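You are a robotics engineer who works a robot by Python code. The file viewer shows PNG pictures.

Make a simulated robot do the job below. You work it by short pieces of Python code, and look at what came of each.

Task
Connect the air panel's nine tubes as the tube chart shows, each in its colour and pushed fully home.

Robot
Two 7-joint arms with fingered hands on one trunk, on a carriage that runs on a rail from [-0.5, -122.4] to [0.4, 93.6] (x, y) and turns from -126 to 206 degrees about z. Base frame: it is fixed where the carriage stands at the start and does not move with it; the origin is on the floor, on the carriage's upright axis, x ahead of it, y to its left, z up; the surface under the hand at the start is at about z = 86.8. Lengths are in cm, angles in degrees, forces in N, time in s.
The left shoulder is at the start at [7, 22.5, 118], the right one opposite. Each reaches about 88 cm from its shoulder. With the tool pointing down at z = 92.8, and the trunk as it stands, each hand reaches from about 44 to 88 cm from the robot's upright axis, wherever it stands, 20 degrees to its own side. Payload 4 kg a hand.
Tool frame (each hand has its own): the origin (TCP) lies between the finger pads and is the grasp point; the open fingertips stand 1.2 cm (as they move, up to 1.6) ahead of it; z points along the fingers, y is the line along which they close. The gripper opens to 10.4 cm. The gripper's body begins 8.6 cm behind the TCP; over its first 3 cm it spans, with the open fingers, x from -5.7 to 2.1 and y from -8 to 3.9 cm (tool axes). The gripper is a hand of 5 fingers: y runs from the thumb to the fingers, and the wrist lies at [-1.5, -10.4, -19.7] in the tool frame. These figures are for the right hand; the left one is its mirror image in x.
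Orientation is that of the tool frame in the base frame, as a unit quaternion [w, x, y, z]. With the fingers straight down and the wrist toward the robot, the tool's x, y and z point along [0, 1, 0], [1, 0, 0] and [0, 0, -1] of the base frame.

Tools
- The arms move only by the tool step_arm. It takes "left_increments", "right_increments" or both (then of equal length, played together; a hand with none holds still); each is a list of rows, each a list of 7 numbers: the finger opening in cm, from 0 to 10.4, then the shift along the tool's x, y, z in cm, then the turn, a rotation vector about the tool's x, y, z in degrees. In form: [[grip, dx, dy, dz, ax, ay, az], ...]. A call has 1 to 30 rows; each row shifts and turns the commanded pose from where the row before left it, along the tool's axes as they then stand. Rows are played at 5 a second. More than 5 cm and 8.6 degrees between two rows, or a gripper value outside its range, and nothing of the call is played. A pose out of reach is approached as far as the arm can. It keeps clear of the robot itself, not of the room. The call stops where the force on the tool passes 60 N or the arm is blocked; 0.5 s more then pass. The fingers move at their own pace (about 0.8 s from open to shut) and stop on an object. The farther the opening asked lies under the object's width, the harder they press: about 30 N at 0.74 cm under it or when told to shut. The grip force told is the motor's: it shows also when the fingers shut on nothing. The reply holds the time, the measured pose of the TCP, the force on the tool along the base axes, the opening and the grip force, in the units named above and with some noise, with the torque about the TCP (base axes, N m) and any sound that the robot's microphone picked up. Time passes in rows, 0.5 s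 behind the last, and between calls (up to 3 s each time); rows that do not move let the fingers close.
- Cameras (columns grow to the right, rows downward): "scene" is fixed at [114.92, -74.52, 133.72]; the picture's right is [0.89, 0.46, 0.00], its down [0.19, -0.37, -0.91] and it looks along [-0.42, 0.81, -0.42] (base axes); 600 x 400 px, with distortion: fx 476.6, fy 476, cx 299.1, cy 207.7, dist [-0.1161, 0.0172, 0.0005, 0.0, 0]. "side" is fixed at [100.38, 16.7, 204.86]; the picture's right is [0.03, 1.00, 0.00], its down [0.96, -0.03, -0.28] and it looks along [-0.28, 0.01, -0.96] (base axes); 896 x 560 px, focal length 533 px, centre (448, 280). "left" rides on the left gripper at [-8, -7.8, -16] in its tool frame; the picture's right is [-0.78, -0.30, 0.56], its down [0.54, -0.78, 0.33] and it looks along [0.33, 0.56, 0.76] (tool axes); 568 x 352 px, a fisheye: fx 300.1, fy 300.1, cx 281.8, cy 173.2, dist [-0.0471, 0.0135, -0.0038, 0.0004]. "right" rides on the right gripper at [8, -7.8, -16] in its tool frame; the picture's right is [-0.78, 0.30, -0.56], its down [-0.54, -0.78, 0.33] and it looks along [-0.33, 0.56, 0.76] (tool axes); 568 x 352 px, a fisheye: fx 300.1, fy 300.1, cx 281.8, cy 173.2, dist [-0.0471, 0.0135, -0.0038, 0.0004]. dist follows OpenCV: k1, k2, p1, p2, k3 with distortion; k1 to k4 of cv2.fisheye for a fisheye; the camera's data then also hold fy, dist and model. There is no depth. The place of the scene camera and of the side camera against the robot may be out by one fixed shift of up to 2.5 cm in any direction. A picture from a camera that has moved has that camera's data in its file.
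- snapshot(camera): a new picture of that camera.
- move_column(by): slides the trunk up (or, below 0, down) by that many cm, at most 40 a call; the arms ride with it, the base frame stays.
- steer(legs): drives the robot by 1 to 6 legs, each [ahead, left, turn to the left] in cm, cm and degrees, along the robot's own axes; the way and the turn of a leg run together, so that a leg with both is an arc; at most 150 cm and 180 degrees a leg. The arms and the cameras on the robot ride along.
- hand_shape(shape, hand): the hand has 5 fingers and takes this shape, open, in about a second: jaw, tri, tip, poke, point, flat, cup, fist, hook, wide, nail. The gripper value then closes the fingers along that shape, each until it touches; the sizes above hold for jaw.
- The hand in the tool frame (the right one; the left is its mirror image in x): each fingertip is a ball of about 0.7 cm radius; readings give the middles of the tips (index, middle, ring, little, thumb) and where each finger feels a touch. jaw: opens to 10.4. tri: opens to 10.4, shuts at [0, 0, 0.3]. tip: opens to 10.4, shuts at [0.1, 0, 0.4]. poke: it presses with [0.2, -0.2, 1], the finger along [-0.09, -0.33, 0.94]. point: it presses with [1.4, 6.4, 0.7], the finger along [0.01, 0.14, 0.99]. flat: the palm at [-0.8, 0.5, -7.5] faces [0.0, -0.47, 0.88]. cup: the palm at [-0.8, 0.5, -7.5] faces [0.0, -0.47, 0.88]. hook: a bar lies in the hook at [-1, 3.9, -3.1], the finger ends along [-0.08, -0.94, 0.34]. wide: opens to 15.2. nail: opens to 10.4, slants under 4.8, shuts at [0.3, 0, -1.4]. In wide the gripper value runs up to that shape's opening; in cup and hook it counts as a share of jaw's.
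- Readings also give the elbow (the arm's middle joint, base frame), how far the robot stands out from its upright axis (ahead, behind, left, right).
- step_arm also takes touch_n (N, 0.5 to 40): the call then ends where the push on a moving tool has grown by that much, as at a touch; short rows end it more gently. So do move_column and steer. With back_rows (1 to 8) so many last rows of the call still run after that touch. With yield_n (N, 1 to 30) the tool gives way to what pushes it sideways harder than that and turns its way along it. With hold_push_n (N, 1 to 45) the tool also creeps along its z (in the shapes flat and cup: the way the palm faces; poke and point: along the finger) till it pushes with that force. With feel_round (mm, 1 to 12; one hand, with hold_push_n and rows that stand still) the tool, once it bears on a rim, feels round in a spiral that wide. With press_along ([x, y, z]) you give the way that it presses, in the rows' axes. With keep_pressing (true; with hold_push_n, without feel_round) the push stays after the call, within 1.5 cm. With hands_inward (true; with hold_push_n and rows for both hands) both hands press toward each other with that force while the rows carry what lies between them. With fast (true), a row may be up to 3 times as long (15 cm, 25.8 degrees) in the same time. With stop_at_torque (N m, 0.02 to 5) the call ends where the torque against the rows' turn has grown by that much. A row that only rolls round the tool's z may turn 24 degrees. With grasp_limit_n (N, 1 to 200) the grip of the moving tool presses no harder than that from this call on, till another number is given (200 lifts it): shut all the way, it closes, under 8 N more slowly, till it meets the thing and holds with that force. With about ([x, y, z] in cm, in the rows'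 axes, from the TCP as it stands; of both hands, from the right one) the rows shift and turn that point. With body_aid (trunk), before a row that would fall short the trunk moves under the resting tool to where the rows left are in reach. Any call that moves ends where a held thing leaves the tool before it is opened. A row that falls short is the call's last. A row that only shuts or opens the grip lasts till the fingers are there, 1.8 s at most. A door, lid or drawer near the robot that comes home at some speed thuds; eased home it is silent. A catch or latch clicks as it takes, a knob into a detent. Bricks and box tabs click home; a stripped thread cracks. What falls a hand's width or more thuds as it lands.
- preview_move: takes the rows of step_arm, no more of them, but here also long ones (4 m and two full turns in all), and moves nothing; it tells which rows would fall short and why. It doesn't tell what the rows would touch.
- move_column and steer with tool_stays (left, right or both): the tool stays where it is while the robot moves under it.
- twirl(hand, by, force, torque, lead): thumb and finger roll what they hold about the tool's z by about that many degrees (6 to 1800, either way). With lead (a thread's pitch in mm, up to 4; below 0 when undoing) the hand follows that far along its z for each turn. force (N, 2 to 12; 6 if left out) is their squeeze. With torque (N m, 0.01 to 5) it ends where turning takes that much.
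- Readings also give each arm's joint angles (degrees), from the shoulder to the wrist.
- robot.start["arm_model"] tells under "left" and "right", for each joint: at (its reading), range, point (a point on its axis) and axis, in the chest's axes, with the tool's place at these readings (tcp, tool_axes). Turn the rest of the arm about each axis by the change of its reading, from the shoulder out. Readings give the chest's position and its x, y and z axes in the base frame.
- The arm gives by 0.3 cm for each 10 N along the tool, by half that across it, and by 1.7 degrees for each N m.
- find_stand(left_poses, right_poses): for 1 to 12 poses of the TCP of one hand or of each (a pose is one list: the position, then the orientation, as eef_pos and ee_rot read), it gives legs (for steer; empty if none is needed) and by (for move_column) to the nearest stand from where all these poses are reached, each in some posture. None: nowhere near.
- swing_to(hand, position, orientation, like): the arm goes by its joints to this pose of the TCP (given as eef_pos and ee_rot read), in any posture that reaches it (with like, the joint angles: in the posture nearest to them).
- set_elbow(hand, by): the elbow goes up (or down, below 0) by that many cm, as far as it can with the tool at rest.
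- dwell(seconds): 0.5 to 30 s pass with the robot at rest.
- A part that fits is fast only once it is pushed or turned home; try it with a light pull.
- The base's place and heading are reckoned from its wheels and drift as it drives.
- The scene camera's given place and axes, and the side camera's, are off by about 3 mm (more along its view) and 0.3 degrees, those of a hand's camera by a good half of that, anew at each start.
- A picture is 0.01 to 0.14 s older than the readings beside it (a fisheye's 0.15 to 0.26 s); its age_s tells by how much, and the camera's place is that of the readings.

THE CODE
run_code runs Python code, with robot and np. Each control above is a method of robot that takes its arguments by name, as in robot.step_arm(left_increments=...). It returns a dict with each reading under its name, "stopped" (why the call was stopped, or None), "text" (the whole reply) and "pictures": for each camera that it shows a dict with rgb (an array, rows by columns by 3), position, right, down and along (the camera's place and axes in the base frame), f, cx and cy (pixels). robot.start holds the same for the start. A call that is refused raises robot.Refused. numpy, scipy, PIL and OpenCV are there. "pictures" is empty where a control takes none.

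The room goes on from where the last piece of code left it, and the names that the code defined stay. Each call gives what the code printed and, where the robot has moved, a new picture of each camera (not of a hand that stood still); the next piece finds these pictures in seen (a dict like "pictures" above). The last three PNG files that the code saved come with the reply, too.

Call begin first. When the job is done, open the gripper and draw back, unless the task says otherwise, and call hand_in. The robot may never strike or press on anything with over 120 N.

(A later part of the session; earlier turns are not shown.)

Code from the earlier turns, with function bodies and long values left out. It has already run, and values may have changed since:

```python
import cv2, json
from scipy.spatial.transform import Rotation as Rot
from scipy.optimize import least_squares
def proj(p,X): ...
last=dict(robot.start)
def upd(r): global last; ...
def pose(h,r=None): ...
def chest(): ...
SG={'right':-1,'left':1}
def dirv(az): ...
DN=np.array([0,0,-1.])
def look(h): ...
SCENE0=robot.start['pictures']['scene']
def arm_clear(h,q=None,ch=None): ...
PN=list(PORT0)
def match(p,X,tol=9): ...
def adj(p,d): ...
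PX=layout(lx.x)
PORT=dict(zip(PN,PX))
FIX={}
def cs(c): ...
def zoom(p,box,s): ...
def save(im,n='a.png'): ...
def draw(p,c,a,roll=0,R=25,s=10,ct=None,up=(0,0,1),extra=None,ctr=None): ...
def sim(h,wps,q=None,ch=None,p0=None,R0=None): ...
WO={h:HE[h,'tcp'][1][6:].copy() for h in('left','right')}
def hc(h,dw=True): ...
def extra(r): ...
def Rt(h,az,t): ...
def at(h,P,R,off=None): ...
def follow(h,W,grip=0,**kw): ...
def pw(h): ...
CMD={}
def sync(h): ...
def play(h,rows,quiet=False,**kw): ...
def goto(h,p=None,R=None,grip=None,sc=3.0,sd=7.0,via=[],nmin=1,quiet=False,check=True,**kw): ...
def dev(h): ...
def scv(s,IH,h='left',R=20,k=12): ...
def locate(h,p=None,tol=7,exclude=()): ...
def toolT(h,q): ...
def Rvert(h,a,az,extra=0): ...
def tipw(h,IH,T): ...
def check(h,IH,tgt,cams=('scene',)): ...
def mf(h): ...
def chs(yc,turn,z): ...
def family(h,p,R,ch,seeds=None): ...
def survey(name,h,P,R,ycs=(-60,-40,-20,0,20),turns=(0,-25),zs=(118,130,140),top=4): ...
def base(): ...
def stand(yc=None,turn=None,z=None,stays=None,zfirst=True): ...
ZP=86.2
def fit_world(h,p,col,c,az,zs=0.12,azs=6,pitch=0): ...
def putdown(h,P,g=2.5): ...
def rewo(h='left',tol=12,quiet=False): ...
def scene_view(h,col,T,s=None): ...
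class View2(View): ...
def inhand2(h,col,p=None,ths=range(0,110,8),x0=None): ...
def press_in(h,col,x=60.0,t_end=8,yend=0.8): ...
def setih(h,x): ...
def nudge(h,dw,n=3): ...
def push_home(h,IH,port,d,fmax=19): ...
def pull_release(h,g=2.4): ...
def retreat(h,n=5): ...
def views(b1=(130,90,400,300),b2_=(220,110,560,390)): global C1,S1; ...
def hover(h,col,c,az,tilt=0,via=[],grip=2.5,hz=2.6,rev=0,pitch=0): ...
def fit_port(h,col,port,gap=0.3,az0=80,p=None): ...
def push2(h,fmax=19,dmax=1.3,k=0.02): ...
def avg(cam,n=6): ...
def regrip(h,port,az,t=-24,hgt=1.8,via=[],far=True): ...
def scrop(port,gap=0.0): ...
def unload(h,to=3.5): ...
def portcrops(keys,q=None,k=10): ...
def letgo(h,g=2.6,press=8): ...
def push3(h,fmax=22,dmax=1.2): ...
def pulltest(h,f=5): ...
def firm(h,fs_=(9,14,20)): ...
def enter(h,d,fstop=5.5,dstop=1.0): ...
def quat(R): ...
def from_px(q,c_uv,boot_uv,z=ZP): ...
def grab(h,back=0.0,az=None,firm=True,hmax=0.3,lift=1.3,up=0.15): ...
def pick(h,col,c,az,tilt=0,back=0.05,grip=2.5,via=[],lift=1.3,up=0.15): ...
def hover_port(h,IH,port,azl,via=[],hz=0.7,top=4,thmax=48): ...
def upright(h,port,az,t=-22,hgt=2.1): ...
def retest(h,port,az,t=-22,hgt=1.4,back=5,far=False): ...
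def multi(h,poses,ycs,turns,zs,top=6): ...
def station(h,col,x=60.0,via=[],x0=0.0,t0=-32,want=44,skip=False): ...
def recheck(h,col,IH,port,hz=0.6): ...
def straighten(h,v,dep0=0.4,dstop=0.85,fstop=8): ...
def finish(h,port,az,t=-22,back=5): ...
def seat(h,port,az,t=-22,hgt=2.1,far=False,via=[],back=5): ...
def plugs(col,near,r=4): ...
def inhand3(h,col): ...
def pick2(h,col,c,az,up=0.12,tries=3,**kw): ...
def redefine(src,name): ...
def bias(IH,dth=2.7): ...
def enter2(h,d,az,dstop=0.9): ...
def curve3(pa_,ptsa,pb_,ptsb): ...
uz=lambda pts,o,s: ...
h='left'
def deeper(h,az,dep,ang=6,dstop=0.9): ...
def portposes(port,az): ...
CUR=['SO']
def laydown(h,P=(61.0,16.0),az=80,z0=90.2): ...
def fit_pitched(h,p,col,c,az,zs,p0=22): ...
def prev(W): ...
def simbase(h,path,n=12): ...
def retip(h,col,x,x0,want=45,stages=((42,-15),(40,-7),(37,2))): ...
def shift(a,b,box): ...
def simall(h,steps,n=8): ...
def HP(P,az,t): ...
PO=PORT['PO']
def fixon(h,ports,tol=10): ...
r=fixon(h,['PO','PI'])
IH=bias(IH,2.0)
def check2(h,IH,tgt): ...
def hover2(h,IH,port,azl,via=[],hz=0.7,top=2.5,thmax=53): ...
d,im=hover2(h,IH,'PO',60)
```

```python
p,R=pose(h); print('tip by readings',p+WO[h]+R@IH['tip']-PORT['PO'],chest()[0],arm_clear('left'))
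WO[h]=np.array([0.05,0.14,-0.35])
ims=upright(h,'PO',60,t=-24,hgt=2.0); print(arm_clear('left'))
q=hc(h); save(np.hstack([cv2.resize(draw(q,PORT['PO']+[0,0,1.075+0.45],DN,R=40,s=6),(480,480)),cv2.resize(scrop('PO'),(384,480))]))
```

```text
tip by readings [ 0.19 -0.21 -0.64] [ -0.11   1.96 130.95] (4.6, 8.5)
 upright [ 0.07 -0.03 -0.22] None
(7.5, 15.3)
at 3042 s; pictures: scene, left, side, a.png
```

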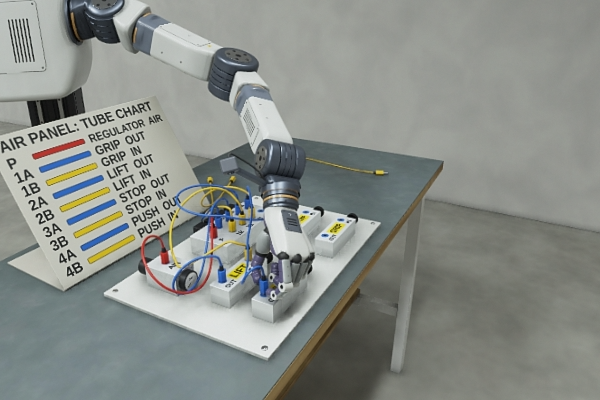

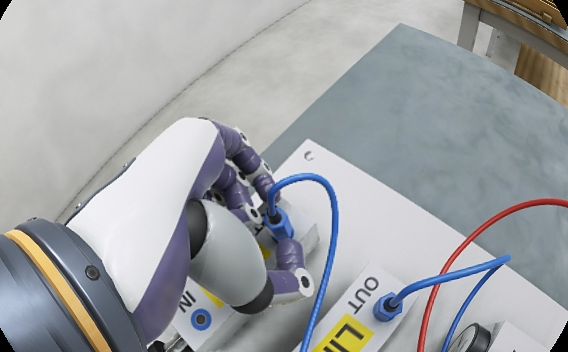

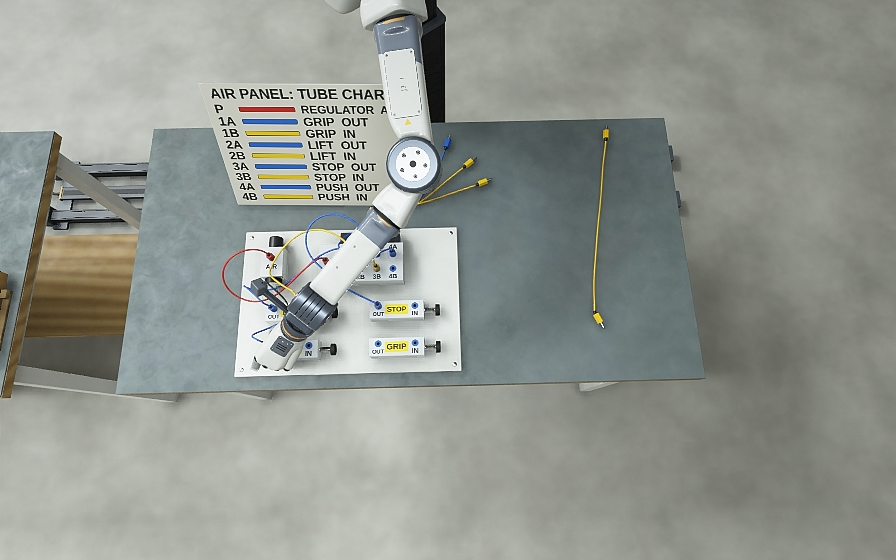

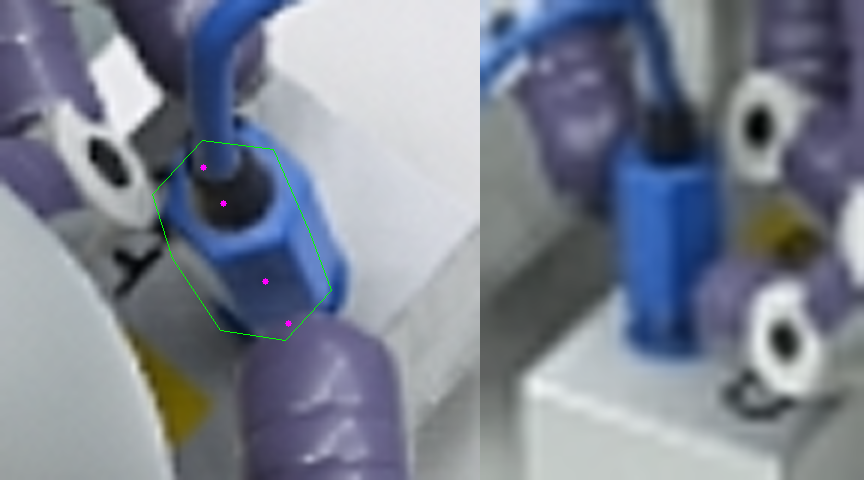

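```python
redefine('''def rewo(h='left',tol=12,quiet=False):
    p=hc(h); q,n,e=locate(h,p,tol=tol); ok=False
    if n>=3:
        T=toolT(h,q); d=T[:3,3]-(p['tcp']+WO[h])
        if np.linalg.norm(d)>0.33 and n<5: print('rewo rejected',n,d)
        else:
            WO[h]=WO[h]+d; ok=True
            if not quiet: print('rewo n',n,'e',round(e,2),'d',d,'WO',WO[h])
    elif FIXP:
        r=fixon(h,FIXP,tol=7)
        if r is not None and np.linalg.norm(r[0])<0.4: WO[h]=WO[h]+r[0]; print(' WO',WO[h])
    else: print('rewo: only',n)
    sync(h); return q
''','rewo')
FIXP=['PI']
ok=seat(h,'PO',60,t=-24,hgt=2.0); print(ok,arm_clear('left'))
```

```text
fixon ['PI'] d [-0.06  0.07 -0.06] res [-0.01  0.01]
 WO [-0.01  0.21 -0.41]
 shut [ 0.88 -0.01  1.32] 0.85 [[-0.28, 0.3, -0.89], None, None, None, [-0.27, -1.0, -1.39]]
 firm ['9N w0.74 F[-0.8 -0.1  1.7]', '14N w0.68 F[-0.8  0.1  2.1]', '20N w0.68 F[-0.5  0.2  2. ]'] [[-0.01, 0.37, -0.8], None, None, None, [-0.07, -0.87, -0.98]]
  >> ['heard: snap']
 push 0.02:6/1 0.07:8/2 0.06:10/1 0.20:12/1 0.57:10/1* 0.58:13/1 0.61:16/1 0.73:20/2 0.76:21/2 0.93:22/2 1.14:23/1 force w 0.76
fixon ['PI'] d [-0.02 -0.01 -0.  ] res [-0. -0.]
 WO [-0.04  0.21 -0.42]
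 shut [-0.18  1.13 -0.01] 0.67 [[-0.18, 0.37, -1.03], None, None, None, [-0.22, -0.77, -1.43]]
 firm ['9N w0.66 F[-0.3  0.2  0.7]', '14N w0.65 F[-0.4  0.2  0.8]', '20N w0.61 F[-0.1 -0.1  1. ]'] [[-0.03, 0.4, -0.75], None, None, None, [-0.01, -0.9, -1.04]]
 pull -0.02:0.0 0.00:-2.8 0.07:-5.1 w 0.5
PO FAST
 retreat [-0.3, -0.3, 0.0] None
True (8.3, 19.5)
at 3097 s; pictures: scene, left, side, b.png, a.png
```

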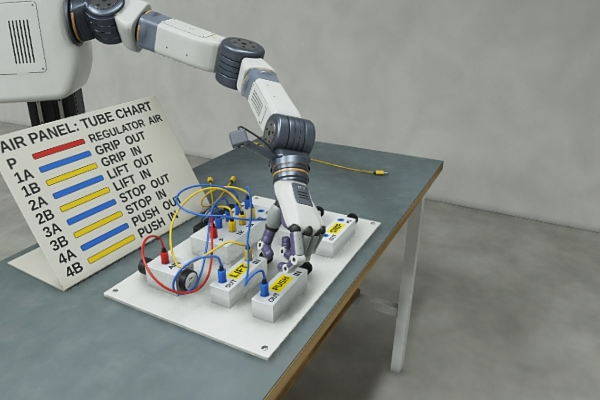

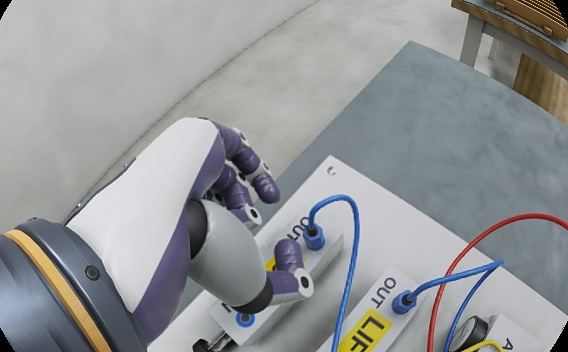

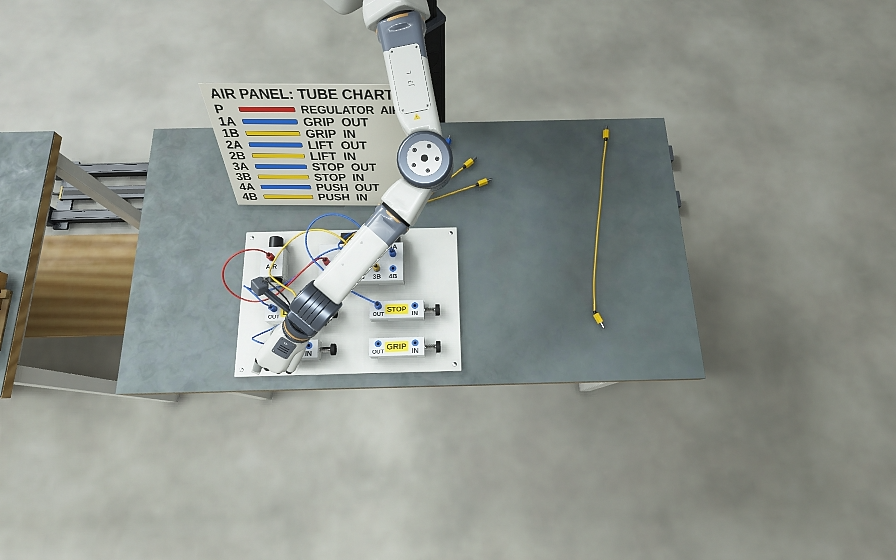

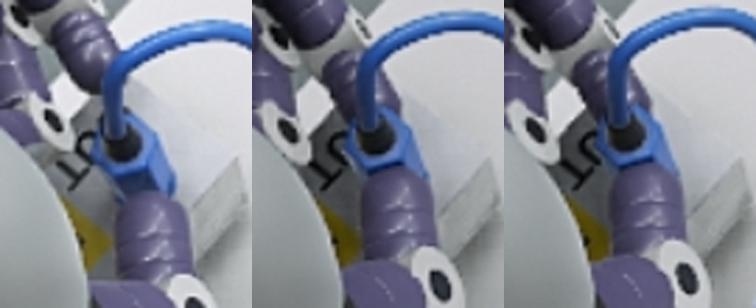

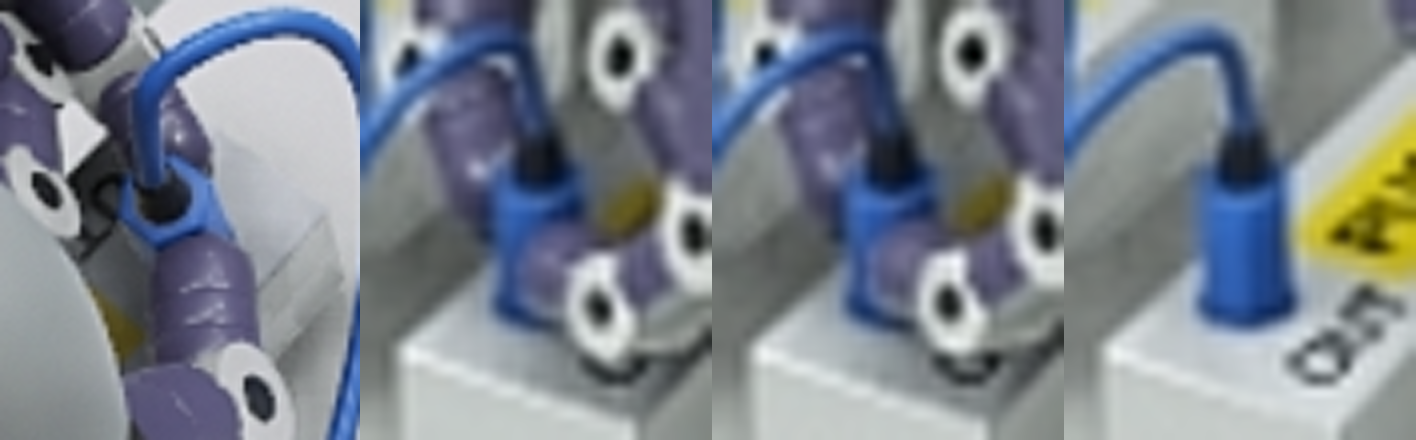

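```python
goto(h,CMD[h][0]+[1,3,7],sc=1.5,touch_n=3)
st=[HP([76,-4,107],58,-25),(6,-30,127),HP([72,28,104],50,-10),(26,-28,122)]
for o in simall(h,st): print(o)
goto(h,*st[0],sc=2.5); stand(6,-30,127,stays='left',zfirst=False); print(last['left_joint angles'])
goto(h,*st[2],sc=2.5); print(last['left_joint angles'])
views(b2_=(210,100,660,390)); S1=avg('side',3); pl=plugs('yellow',(76,53),5)
```

```text
e0.00 l45 c10.2 t26.9 q[ 42  98 -62  88 119 -30   6]
e0.00 l55 c11.5 t25.2 q[ 66  46 -54  70  80 -59  20]
e0.00 l54 c13.5 t25.3 q[ 43  86 -48  81 110 -52 -21]
e0.00 l49 c18.1 t21.8 q[ 62  60 -50  87  79 -66  11]
stand [  0.04   6.03 -29.6 ] [  0.08   6.21 127.  ] clear (13.0, 26.3) (33.1, 43.5) elbow [49.0, 31.16, 119.02]
[68.8, 46.9, -59.1, 69.5, 83.0, -56.6, 20.6]
[46.3, 85.9, -51.2, 81.8, 109.6, -52.2, -20.7]
{'col': 'yellow', 'c': array([76.07, 52.64, 86.25]), 'az': 6, 'q': np.float64(1.0), 'A': 71}
at 3113 s; pictures: scene, right, left, side, a.png, b.png
```

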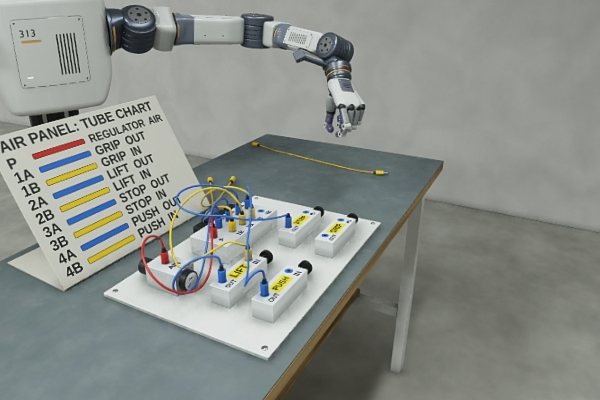

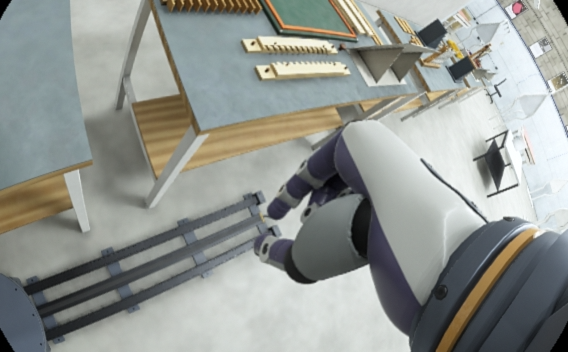

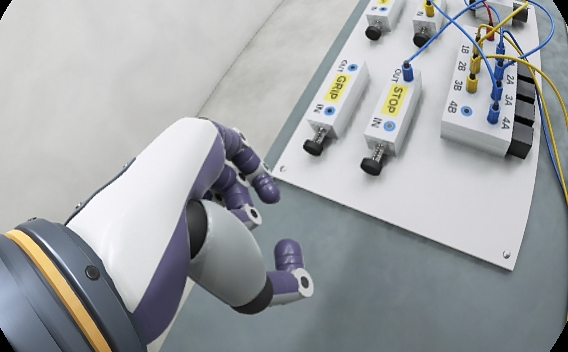

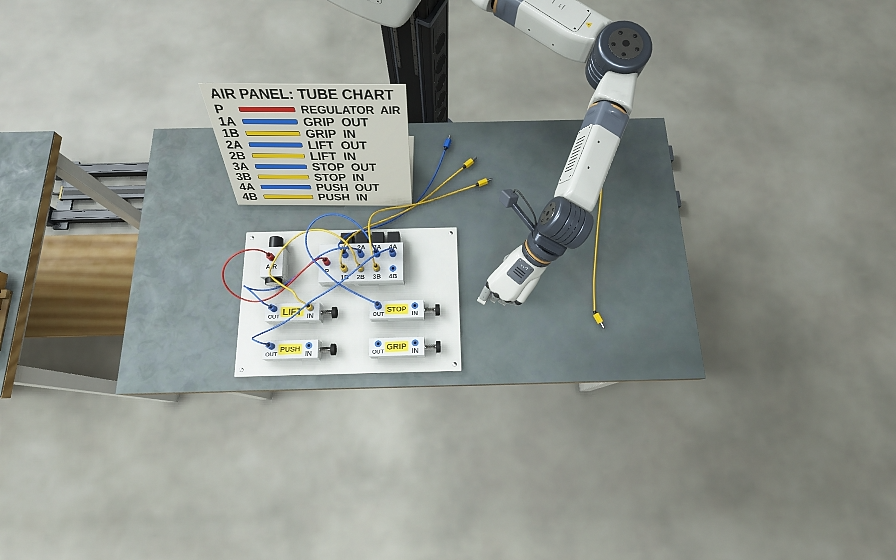

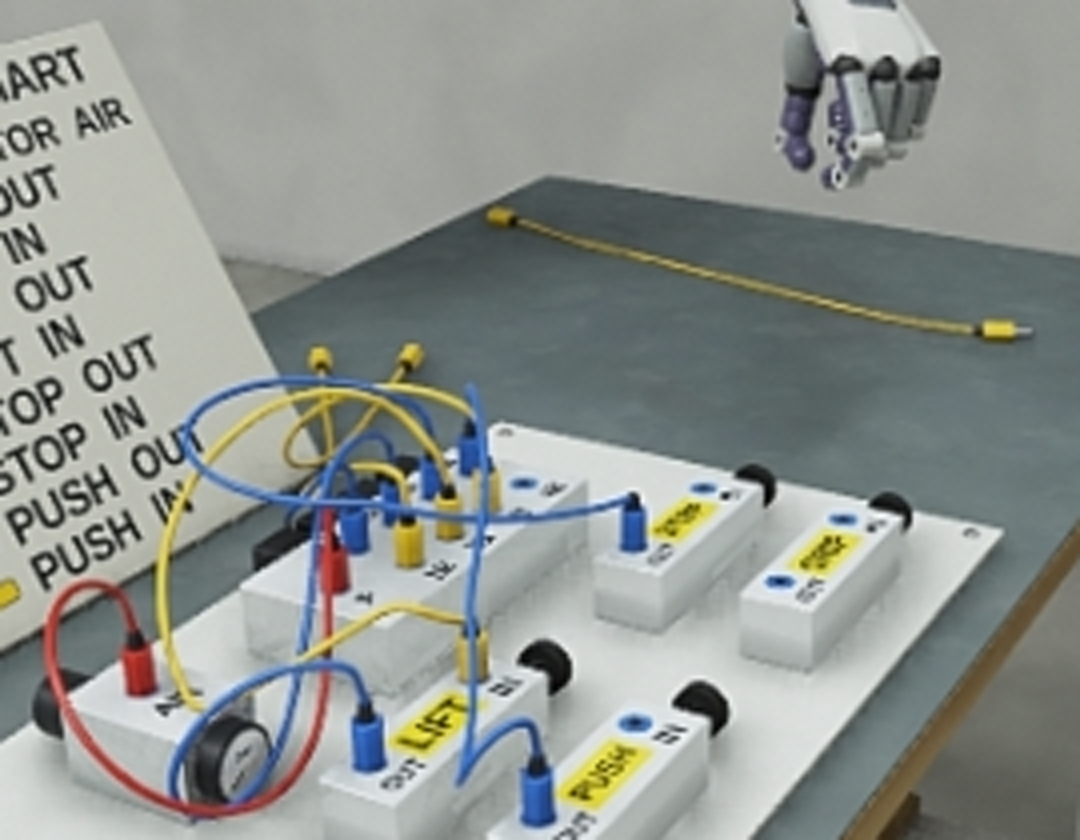

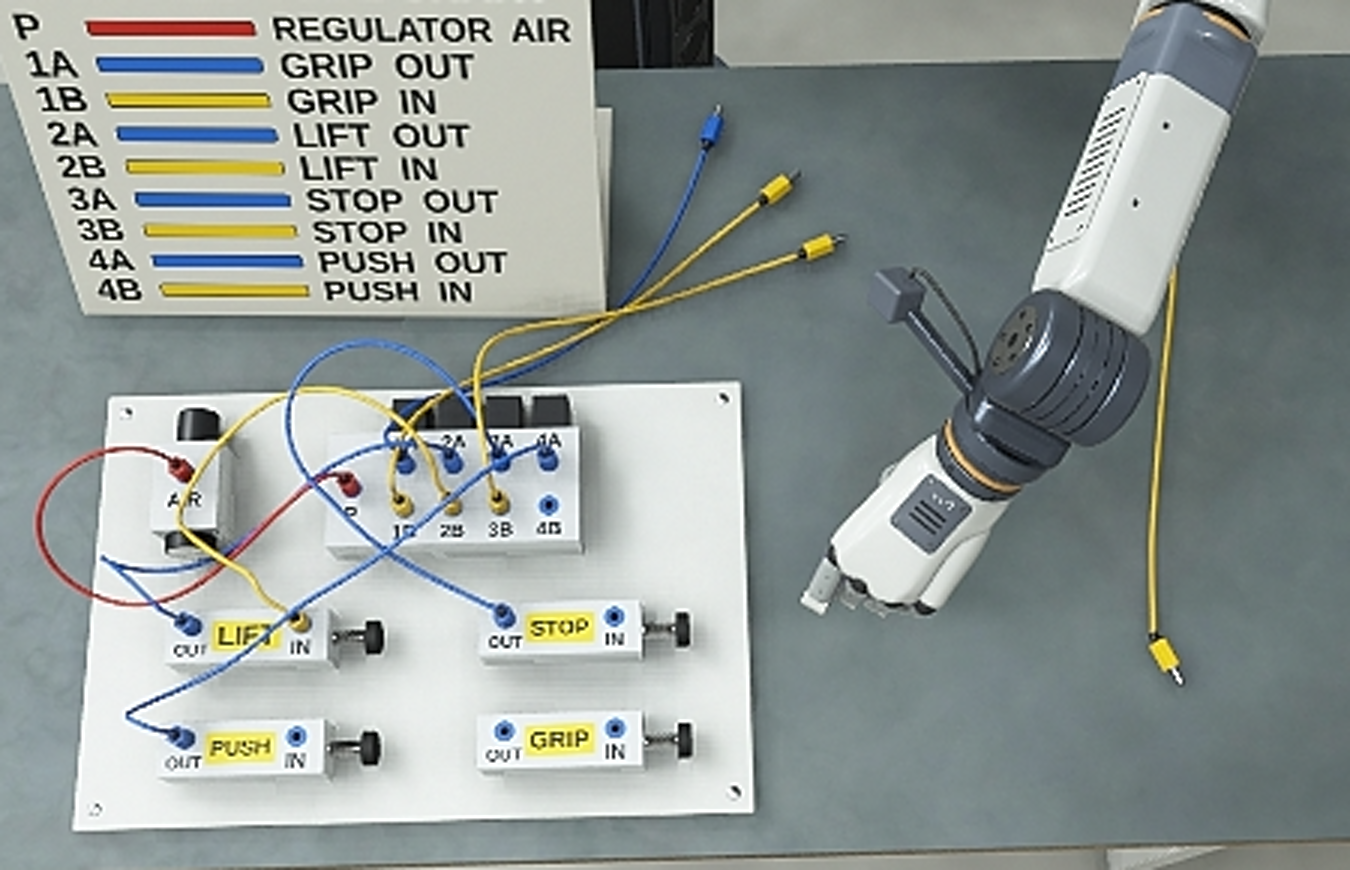

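```python
c=pl[0]['c']; R=Rt(h,30,0)
st=[(28,-32,121),HP([75,48,99],35,-3),HP(c+[0,0,6],30,0),HP(c,30,0)]
for o in simall(h,st): print(o)
stand(28,-32,121,stays='left'); print(last['left_joint angles'])
FIXP=[]
IH=pick2(h,'yellow',np.r_[c[:2]+[-0.15,0.1],ZP],28,up=0.08,back=0.05,via=[st[1]])
print(last['left_touch'],last['left_fingertips'][0],last['left_joint angles'])
```

```text
e0.00 l50 c18.2 t22.2 q[ 63  65 -51  90  80 -65  14]
e0.00 l51 c30.5 t22.5 q[ 50  80 -48  73 107 -62 -38]
e0.00 l49 c30.5 t18.1 q[ 43  78 -48  62 115 -59 -58]
e0.00 l46 c30.5 t12.1 q[ 39  73 -49  57 118 -54 -64]
stand [ -0.18  27.48 -32.  ] [  0.04  27.46 121.08] clear (30.0, 22.4) (32.4, 39.6) elbow [46.26, 61.14, 115.21]
[63.1, 65.7, -51.9, 90.4, 79.9, -64.9, 15.0]
{'err': 0.0, 'lim': 44, 'chart': 30.0, 'table': 12.2, 'q': array([ 40.,  74., -50.,  55., 120., -56., -68.])}
plug [76.06 52.77 86.18] 19.2 roll 40 shift [ 0.14  0.03 -0.02] [-0.09 -0.11 -0.22]
pressed [76.06 52.85 86.37] [[-0.58, 1.61, -0.71], None, None, None, None]
shut up -0.09 1.08 [[-0.45, 0.92, -1.19], None, None, None, [-0.11, -0.88, -1.38]]
 w [0.93, 0.73, 0.7] [[-0.27, 0.68, -1.51], None, None, None, [-0.25, -0.81, -1.41]]
 inhand [ 0.05 -0.1   0.09 97.29 -3.01 10.59]
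 quality cz -1.49 n -0.1 w 0.7
[[-0.39, 0.64, -1.56], None, None, None, [-0.29, -0.84, -1.42]] [-0.36, 1.02, -1.37] [42.4, 69.5, -45.6, 48.0, 116.3, -66.4, -76.7]
at 3139 s; pictures: scene, right, left, side, a.png
```

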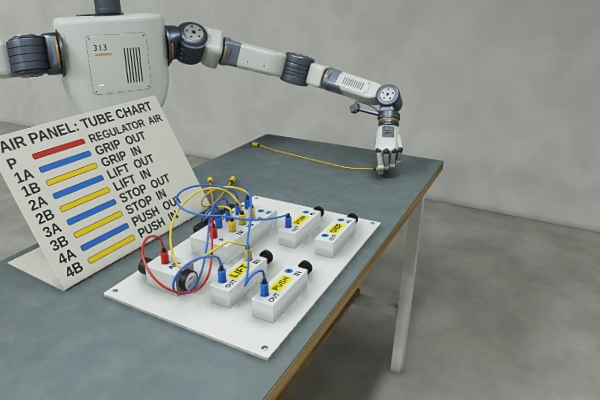

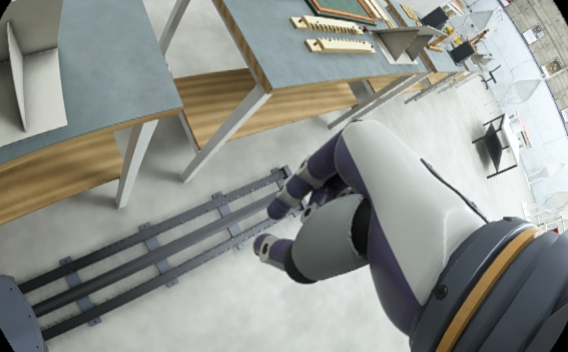

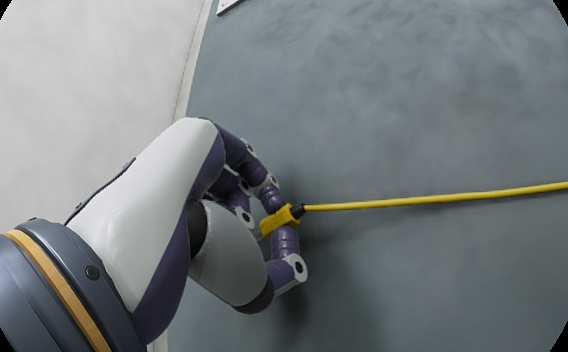

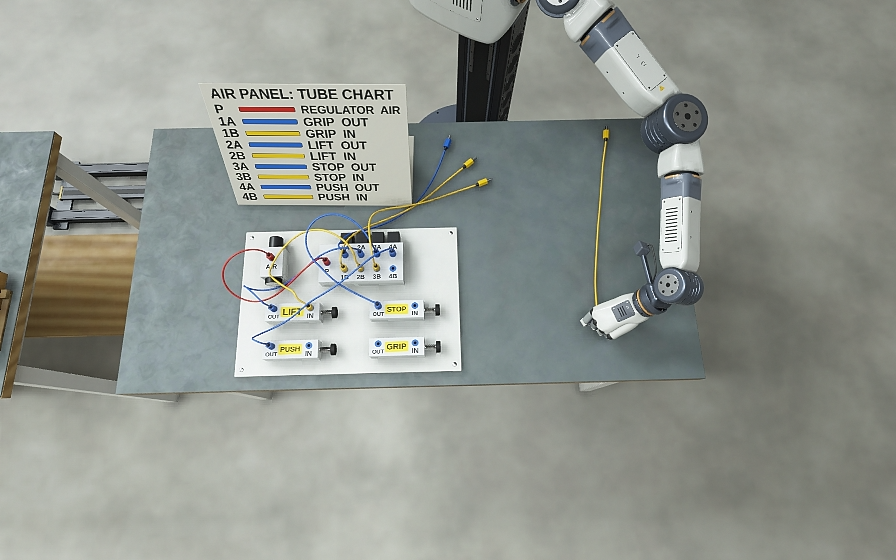

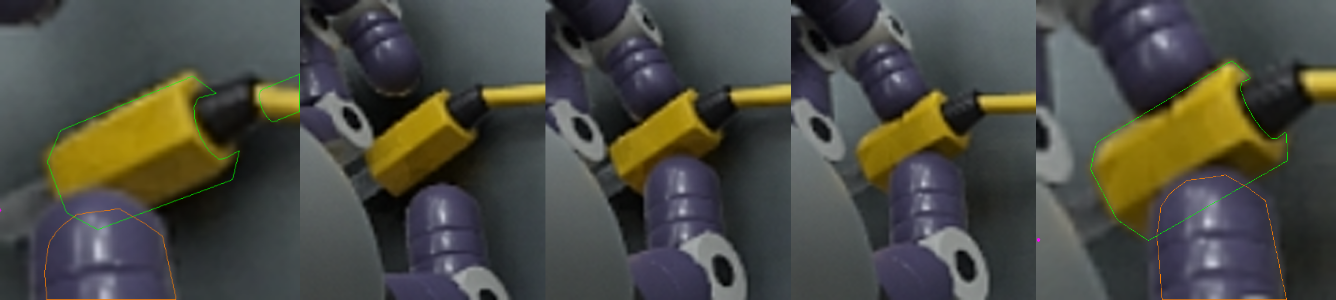

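```python
st=[(CMD[h][0]+[-0.5,-0.3,5],CMD[h][1]),HP([70,44,102],35,-5),HP([66,28,107],55,-10)]
goto(h,*st[-1],via=st[:-1],sc=2.2); print(last['left_joint angles'],last['left_grip_width'],last['trunk travel left (down, up)'])
for o in simall(h,[(6,-22,125),HP([62,16,100],85,-25),HP([59.4,10.3,89.7],90,-32),HP([59.4,10,89.4],90,4)]): print(o)
save(zoom(look(h),(200,130,480,350),4))
```

```text
[56.4, 71.3, -43.4, 105.8, 75.3, -69.6, 29.9] 0.69 [-71.0, 23.0]
e0.00 l38 c18.7 t24.2 q[ 47  82 -42  95  96 -59  -2]
e0.00 l28 c18.7 t23.4 q[ 39  76 -49 116  55 -48  70]
e0.00 l28 c9.4 t11.9 q[ 26  64 -51 113  27 -42  92]
e0.00 l29 c6.2 t12.7 q[ 43  50 -61 112  23 -86  76]
at 3144 s; pictures: scene, left, side, a.png
```

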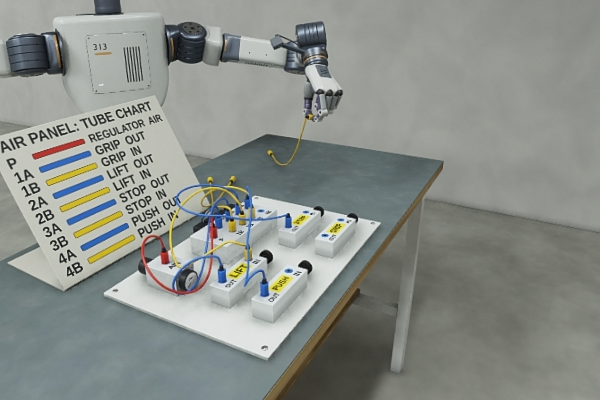

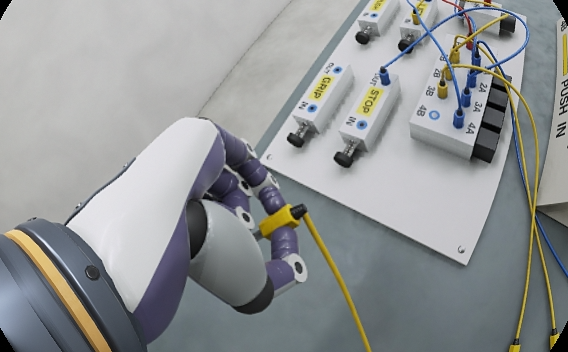

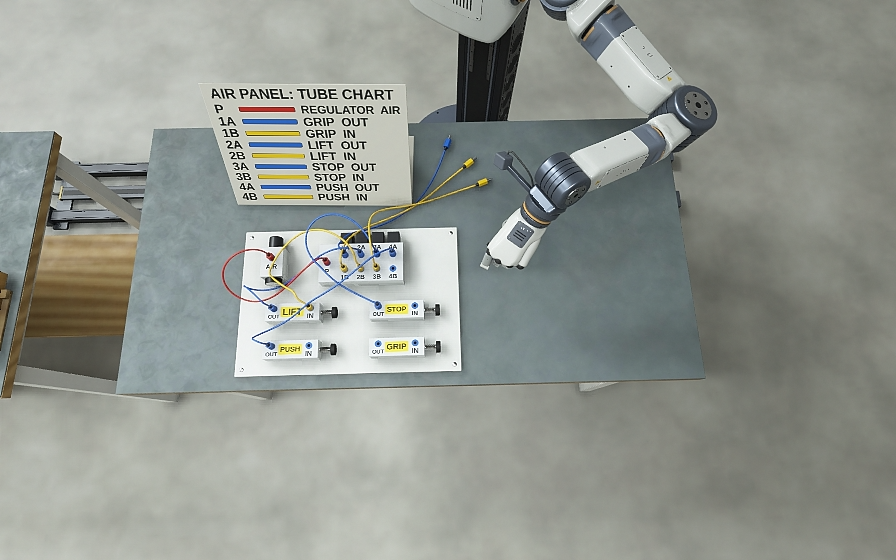

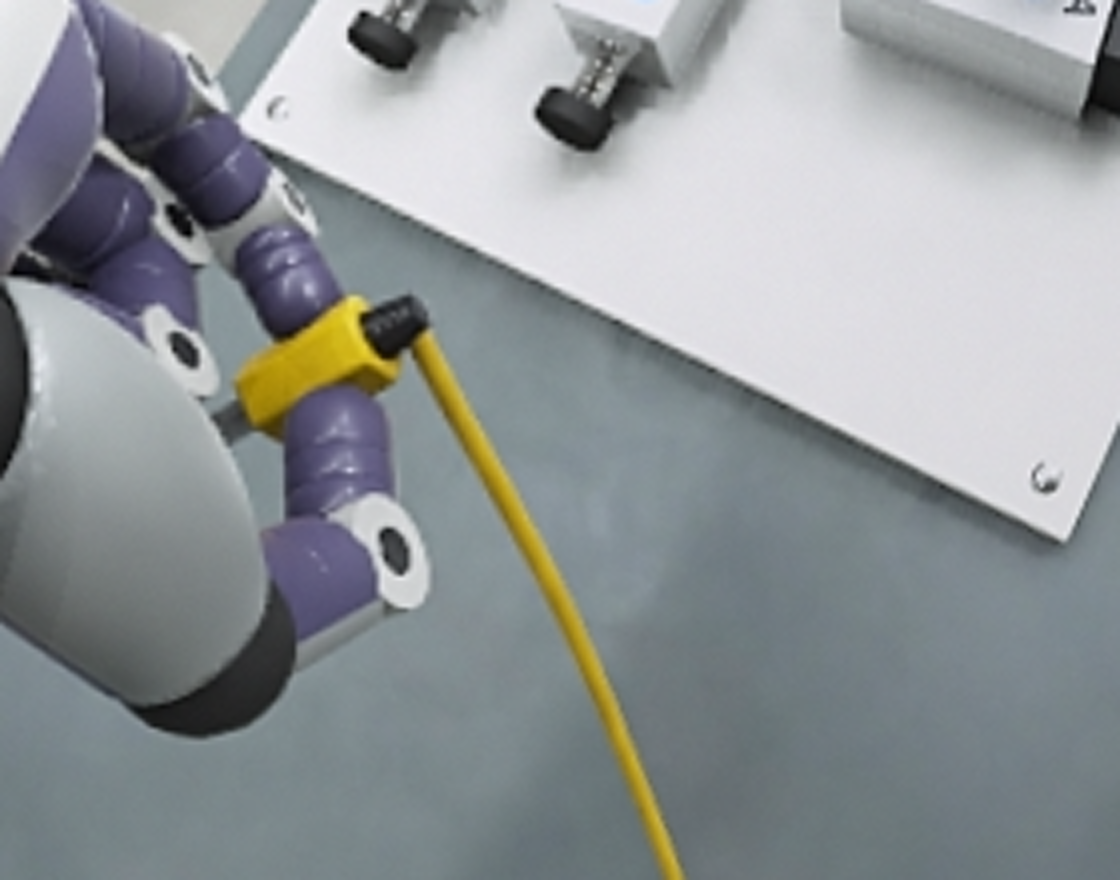

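```python
st=[HP([58,42,110],55,10)]
print(simall(h,st)); goto(h,*st[0],sc=2)
r=upd(robot.move_column(by=22.0)); print(extra(r)); upd(robot.dwell(seconds=2)); sync('left'); sync('right')
print(pw(h),last['left_grip_width'],last['left_touch'])
save(zoom(look(h),(200,130,480,350),4))
```

```text
['e0.00 l15 c29.2 t24.3 q[ 54 104 -44 129  77 -63  28]']
['left_touch: [[-0.23, 0.6, -1.36], -, -, -, [-0.2, -0.8, -1.47]]']
[ 57.97  42.16 132.21] 0.69 [[-0.26, 0.59, -1.36], None, None, None, [-0.21, -0.82, -1.43]]
at 3153 s; pictures: scene, right, left, side, a.png
```

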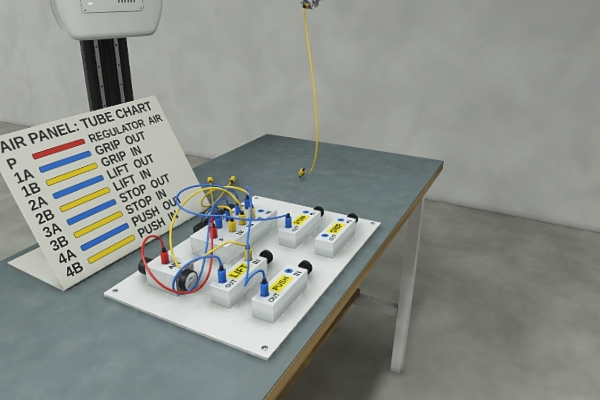

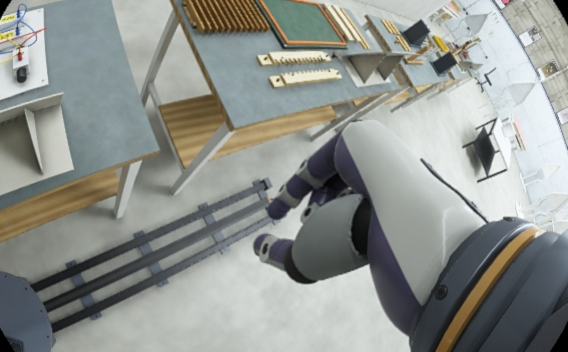

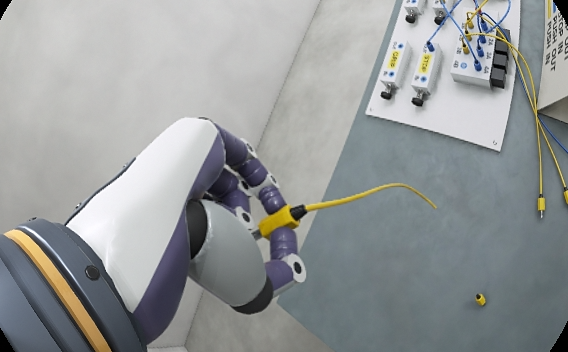

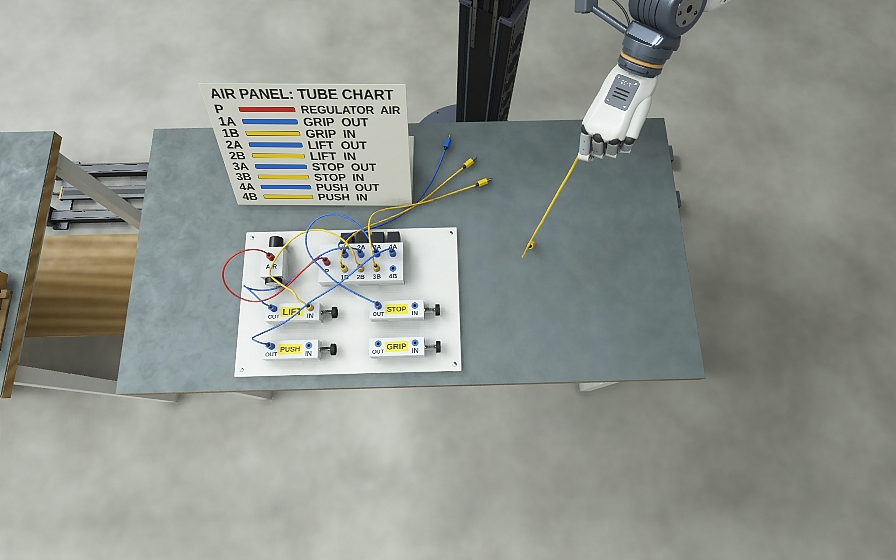

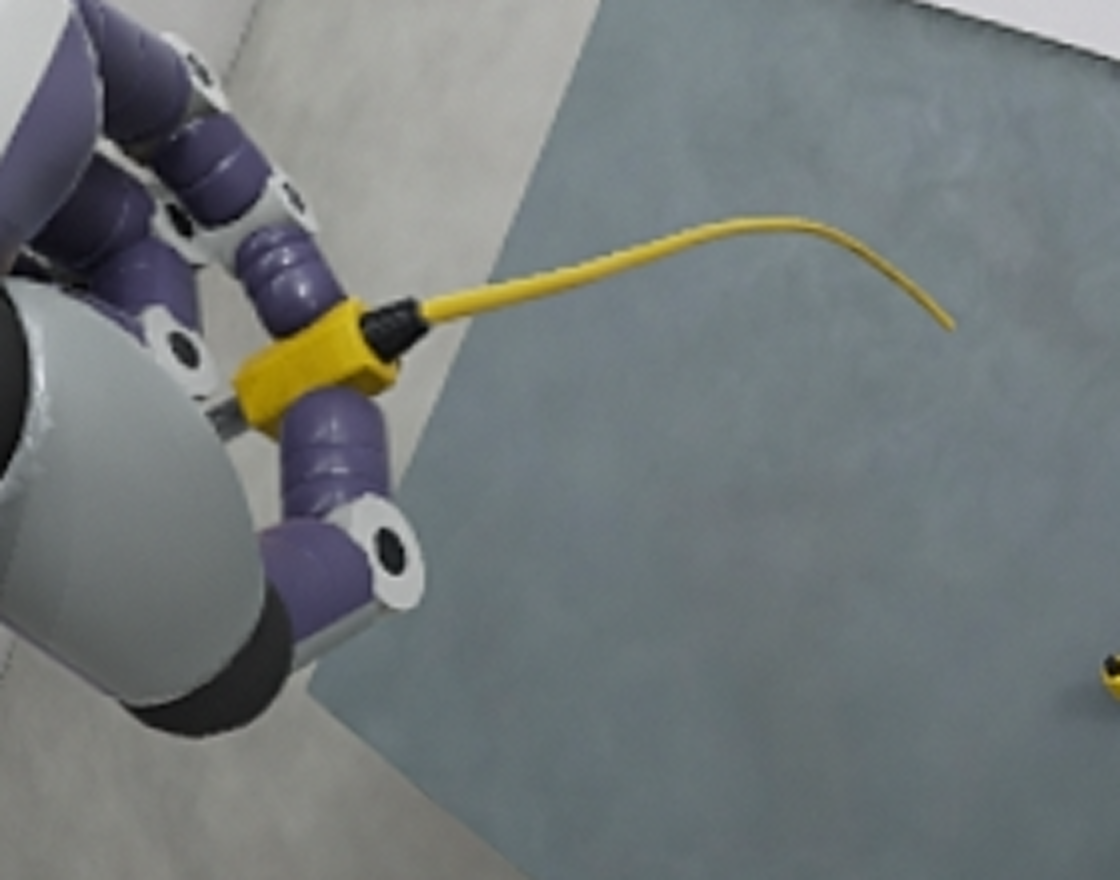

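```python
ims=[];ims2=[]
for i in range(4):
    upd(robot.dwell(seconds=0.5)); s=cs('scene'); ims.append(zoom(s,(280,140,340,195),6)); q=hc(h); ims2.append(cv2.resize(zoom(q,(400,170,520,320),3),(360,450)))
print(last['left_mean force'],last['left_grip_width'],[l for l in extra(last) if 'heard' in l] if False else '')
save(np.vstack([np.hstack(ims),np.hstack(ims2)]))
```

```text
[0.27, 0.13, -0.35] 0.69
at 3160 s; pictures: scene, side, a.png
```

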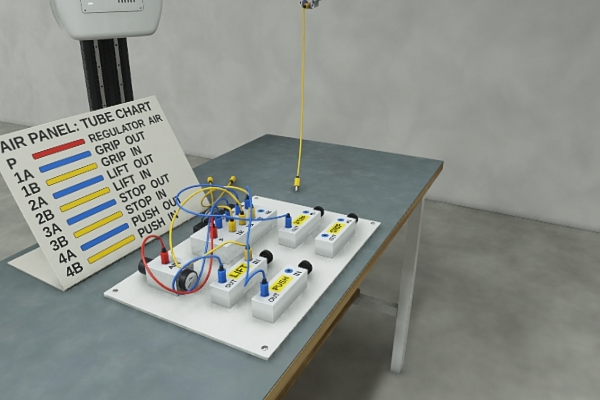

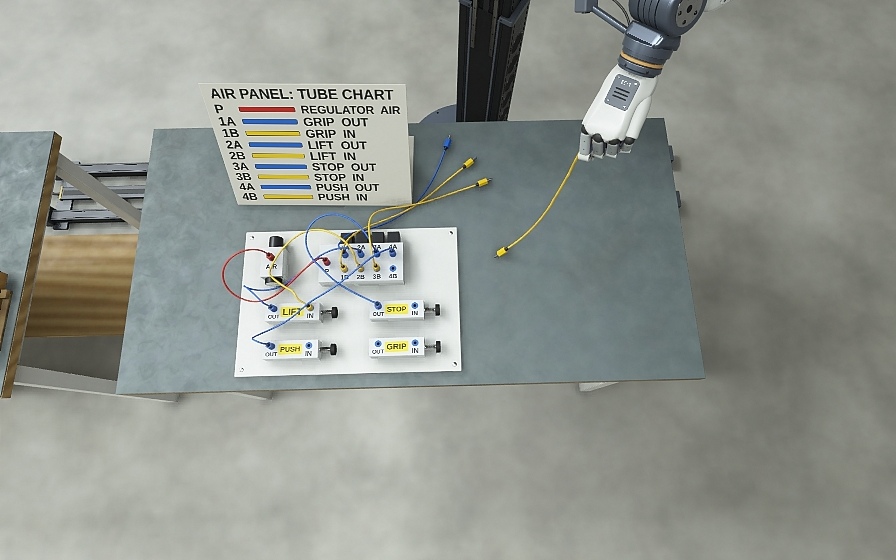

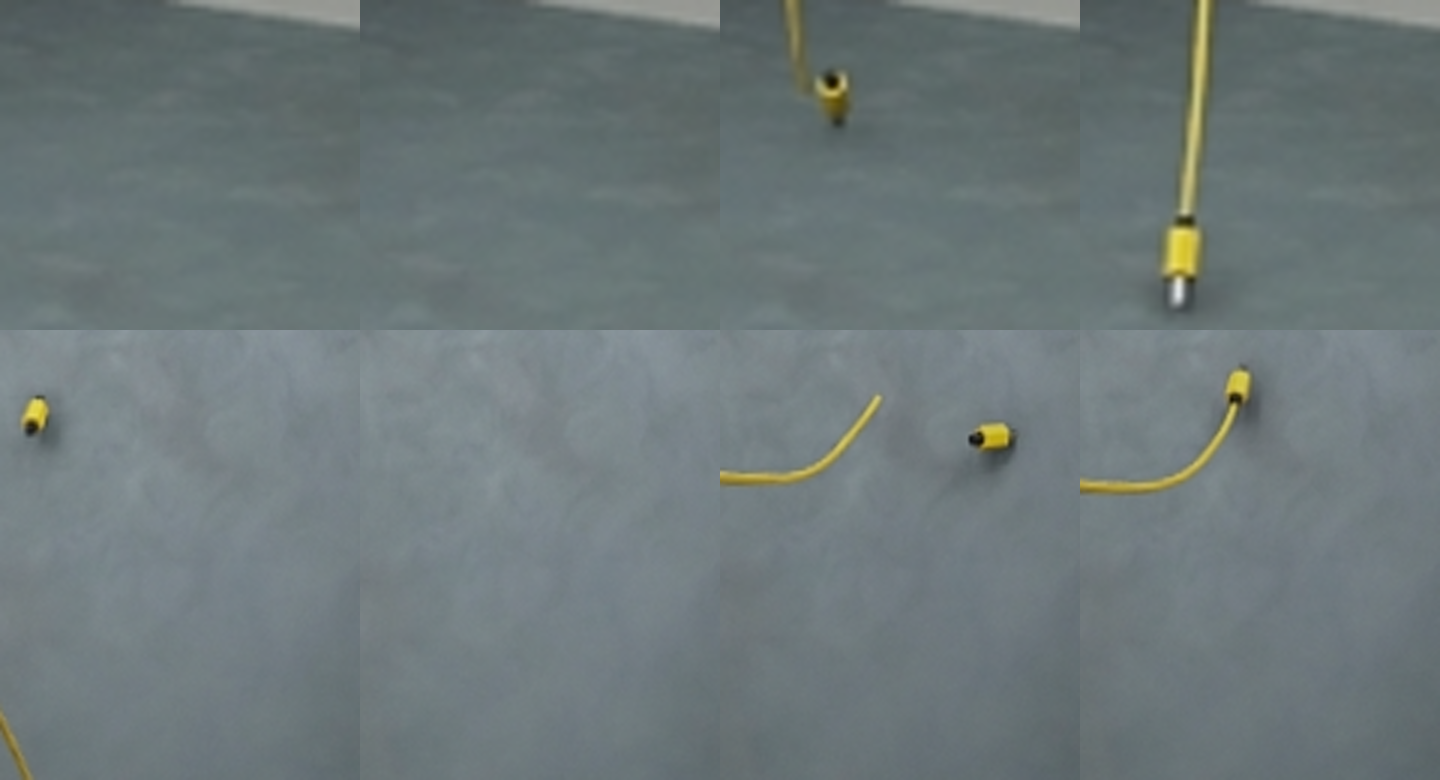

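```python
r=upd(robot.move_column(by=-12.0)); print(extra(r)); upd(robot.dwell(seconds=1)); sync('left'); sync('right')
print(pw(h),last['left_grip_width'],last['left_touch'])
ims=[]
for i in range(2):
    upd(robot.dwell(seconds=0.5)); ims.append(zoom(cs('scene'),(220,40,400,220),3))
save(np.hstack(ims))
```

```text
['left_touch: [[-0.27, 0.49, -1.47], -, -, -, [-0.18, -0.79, -1.42]]']
[ 57.92  42.15 119.93] 0.73 [[-0.33, 0.56, -1.31], None, None, None, [-0.22, -0.84, -1.43]]
at 3164 s; pictures: scene, right, left, side, a.png
```

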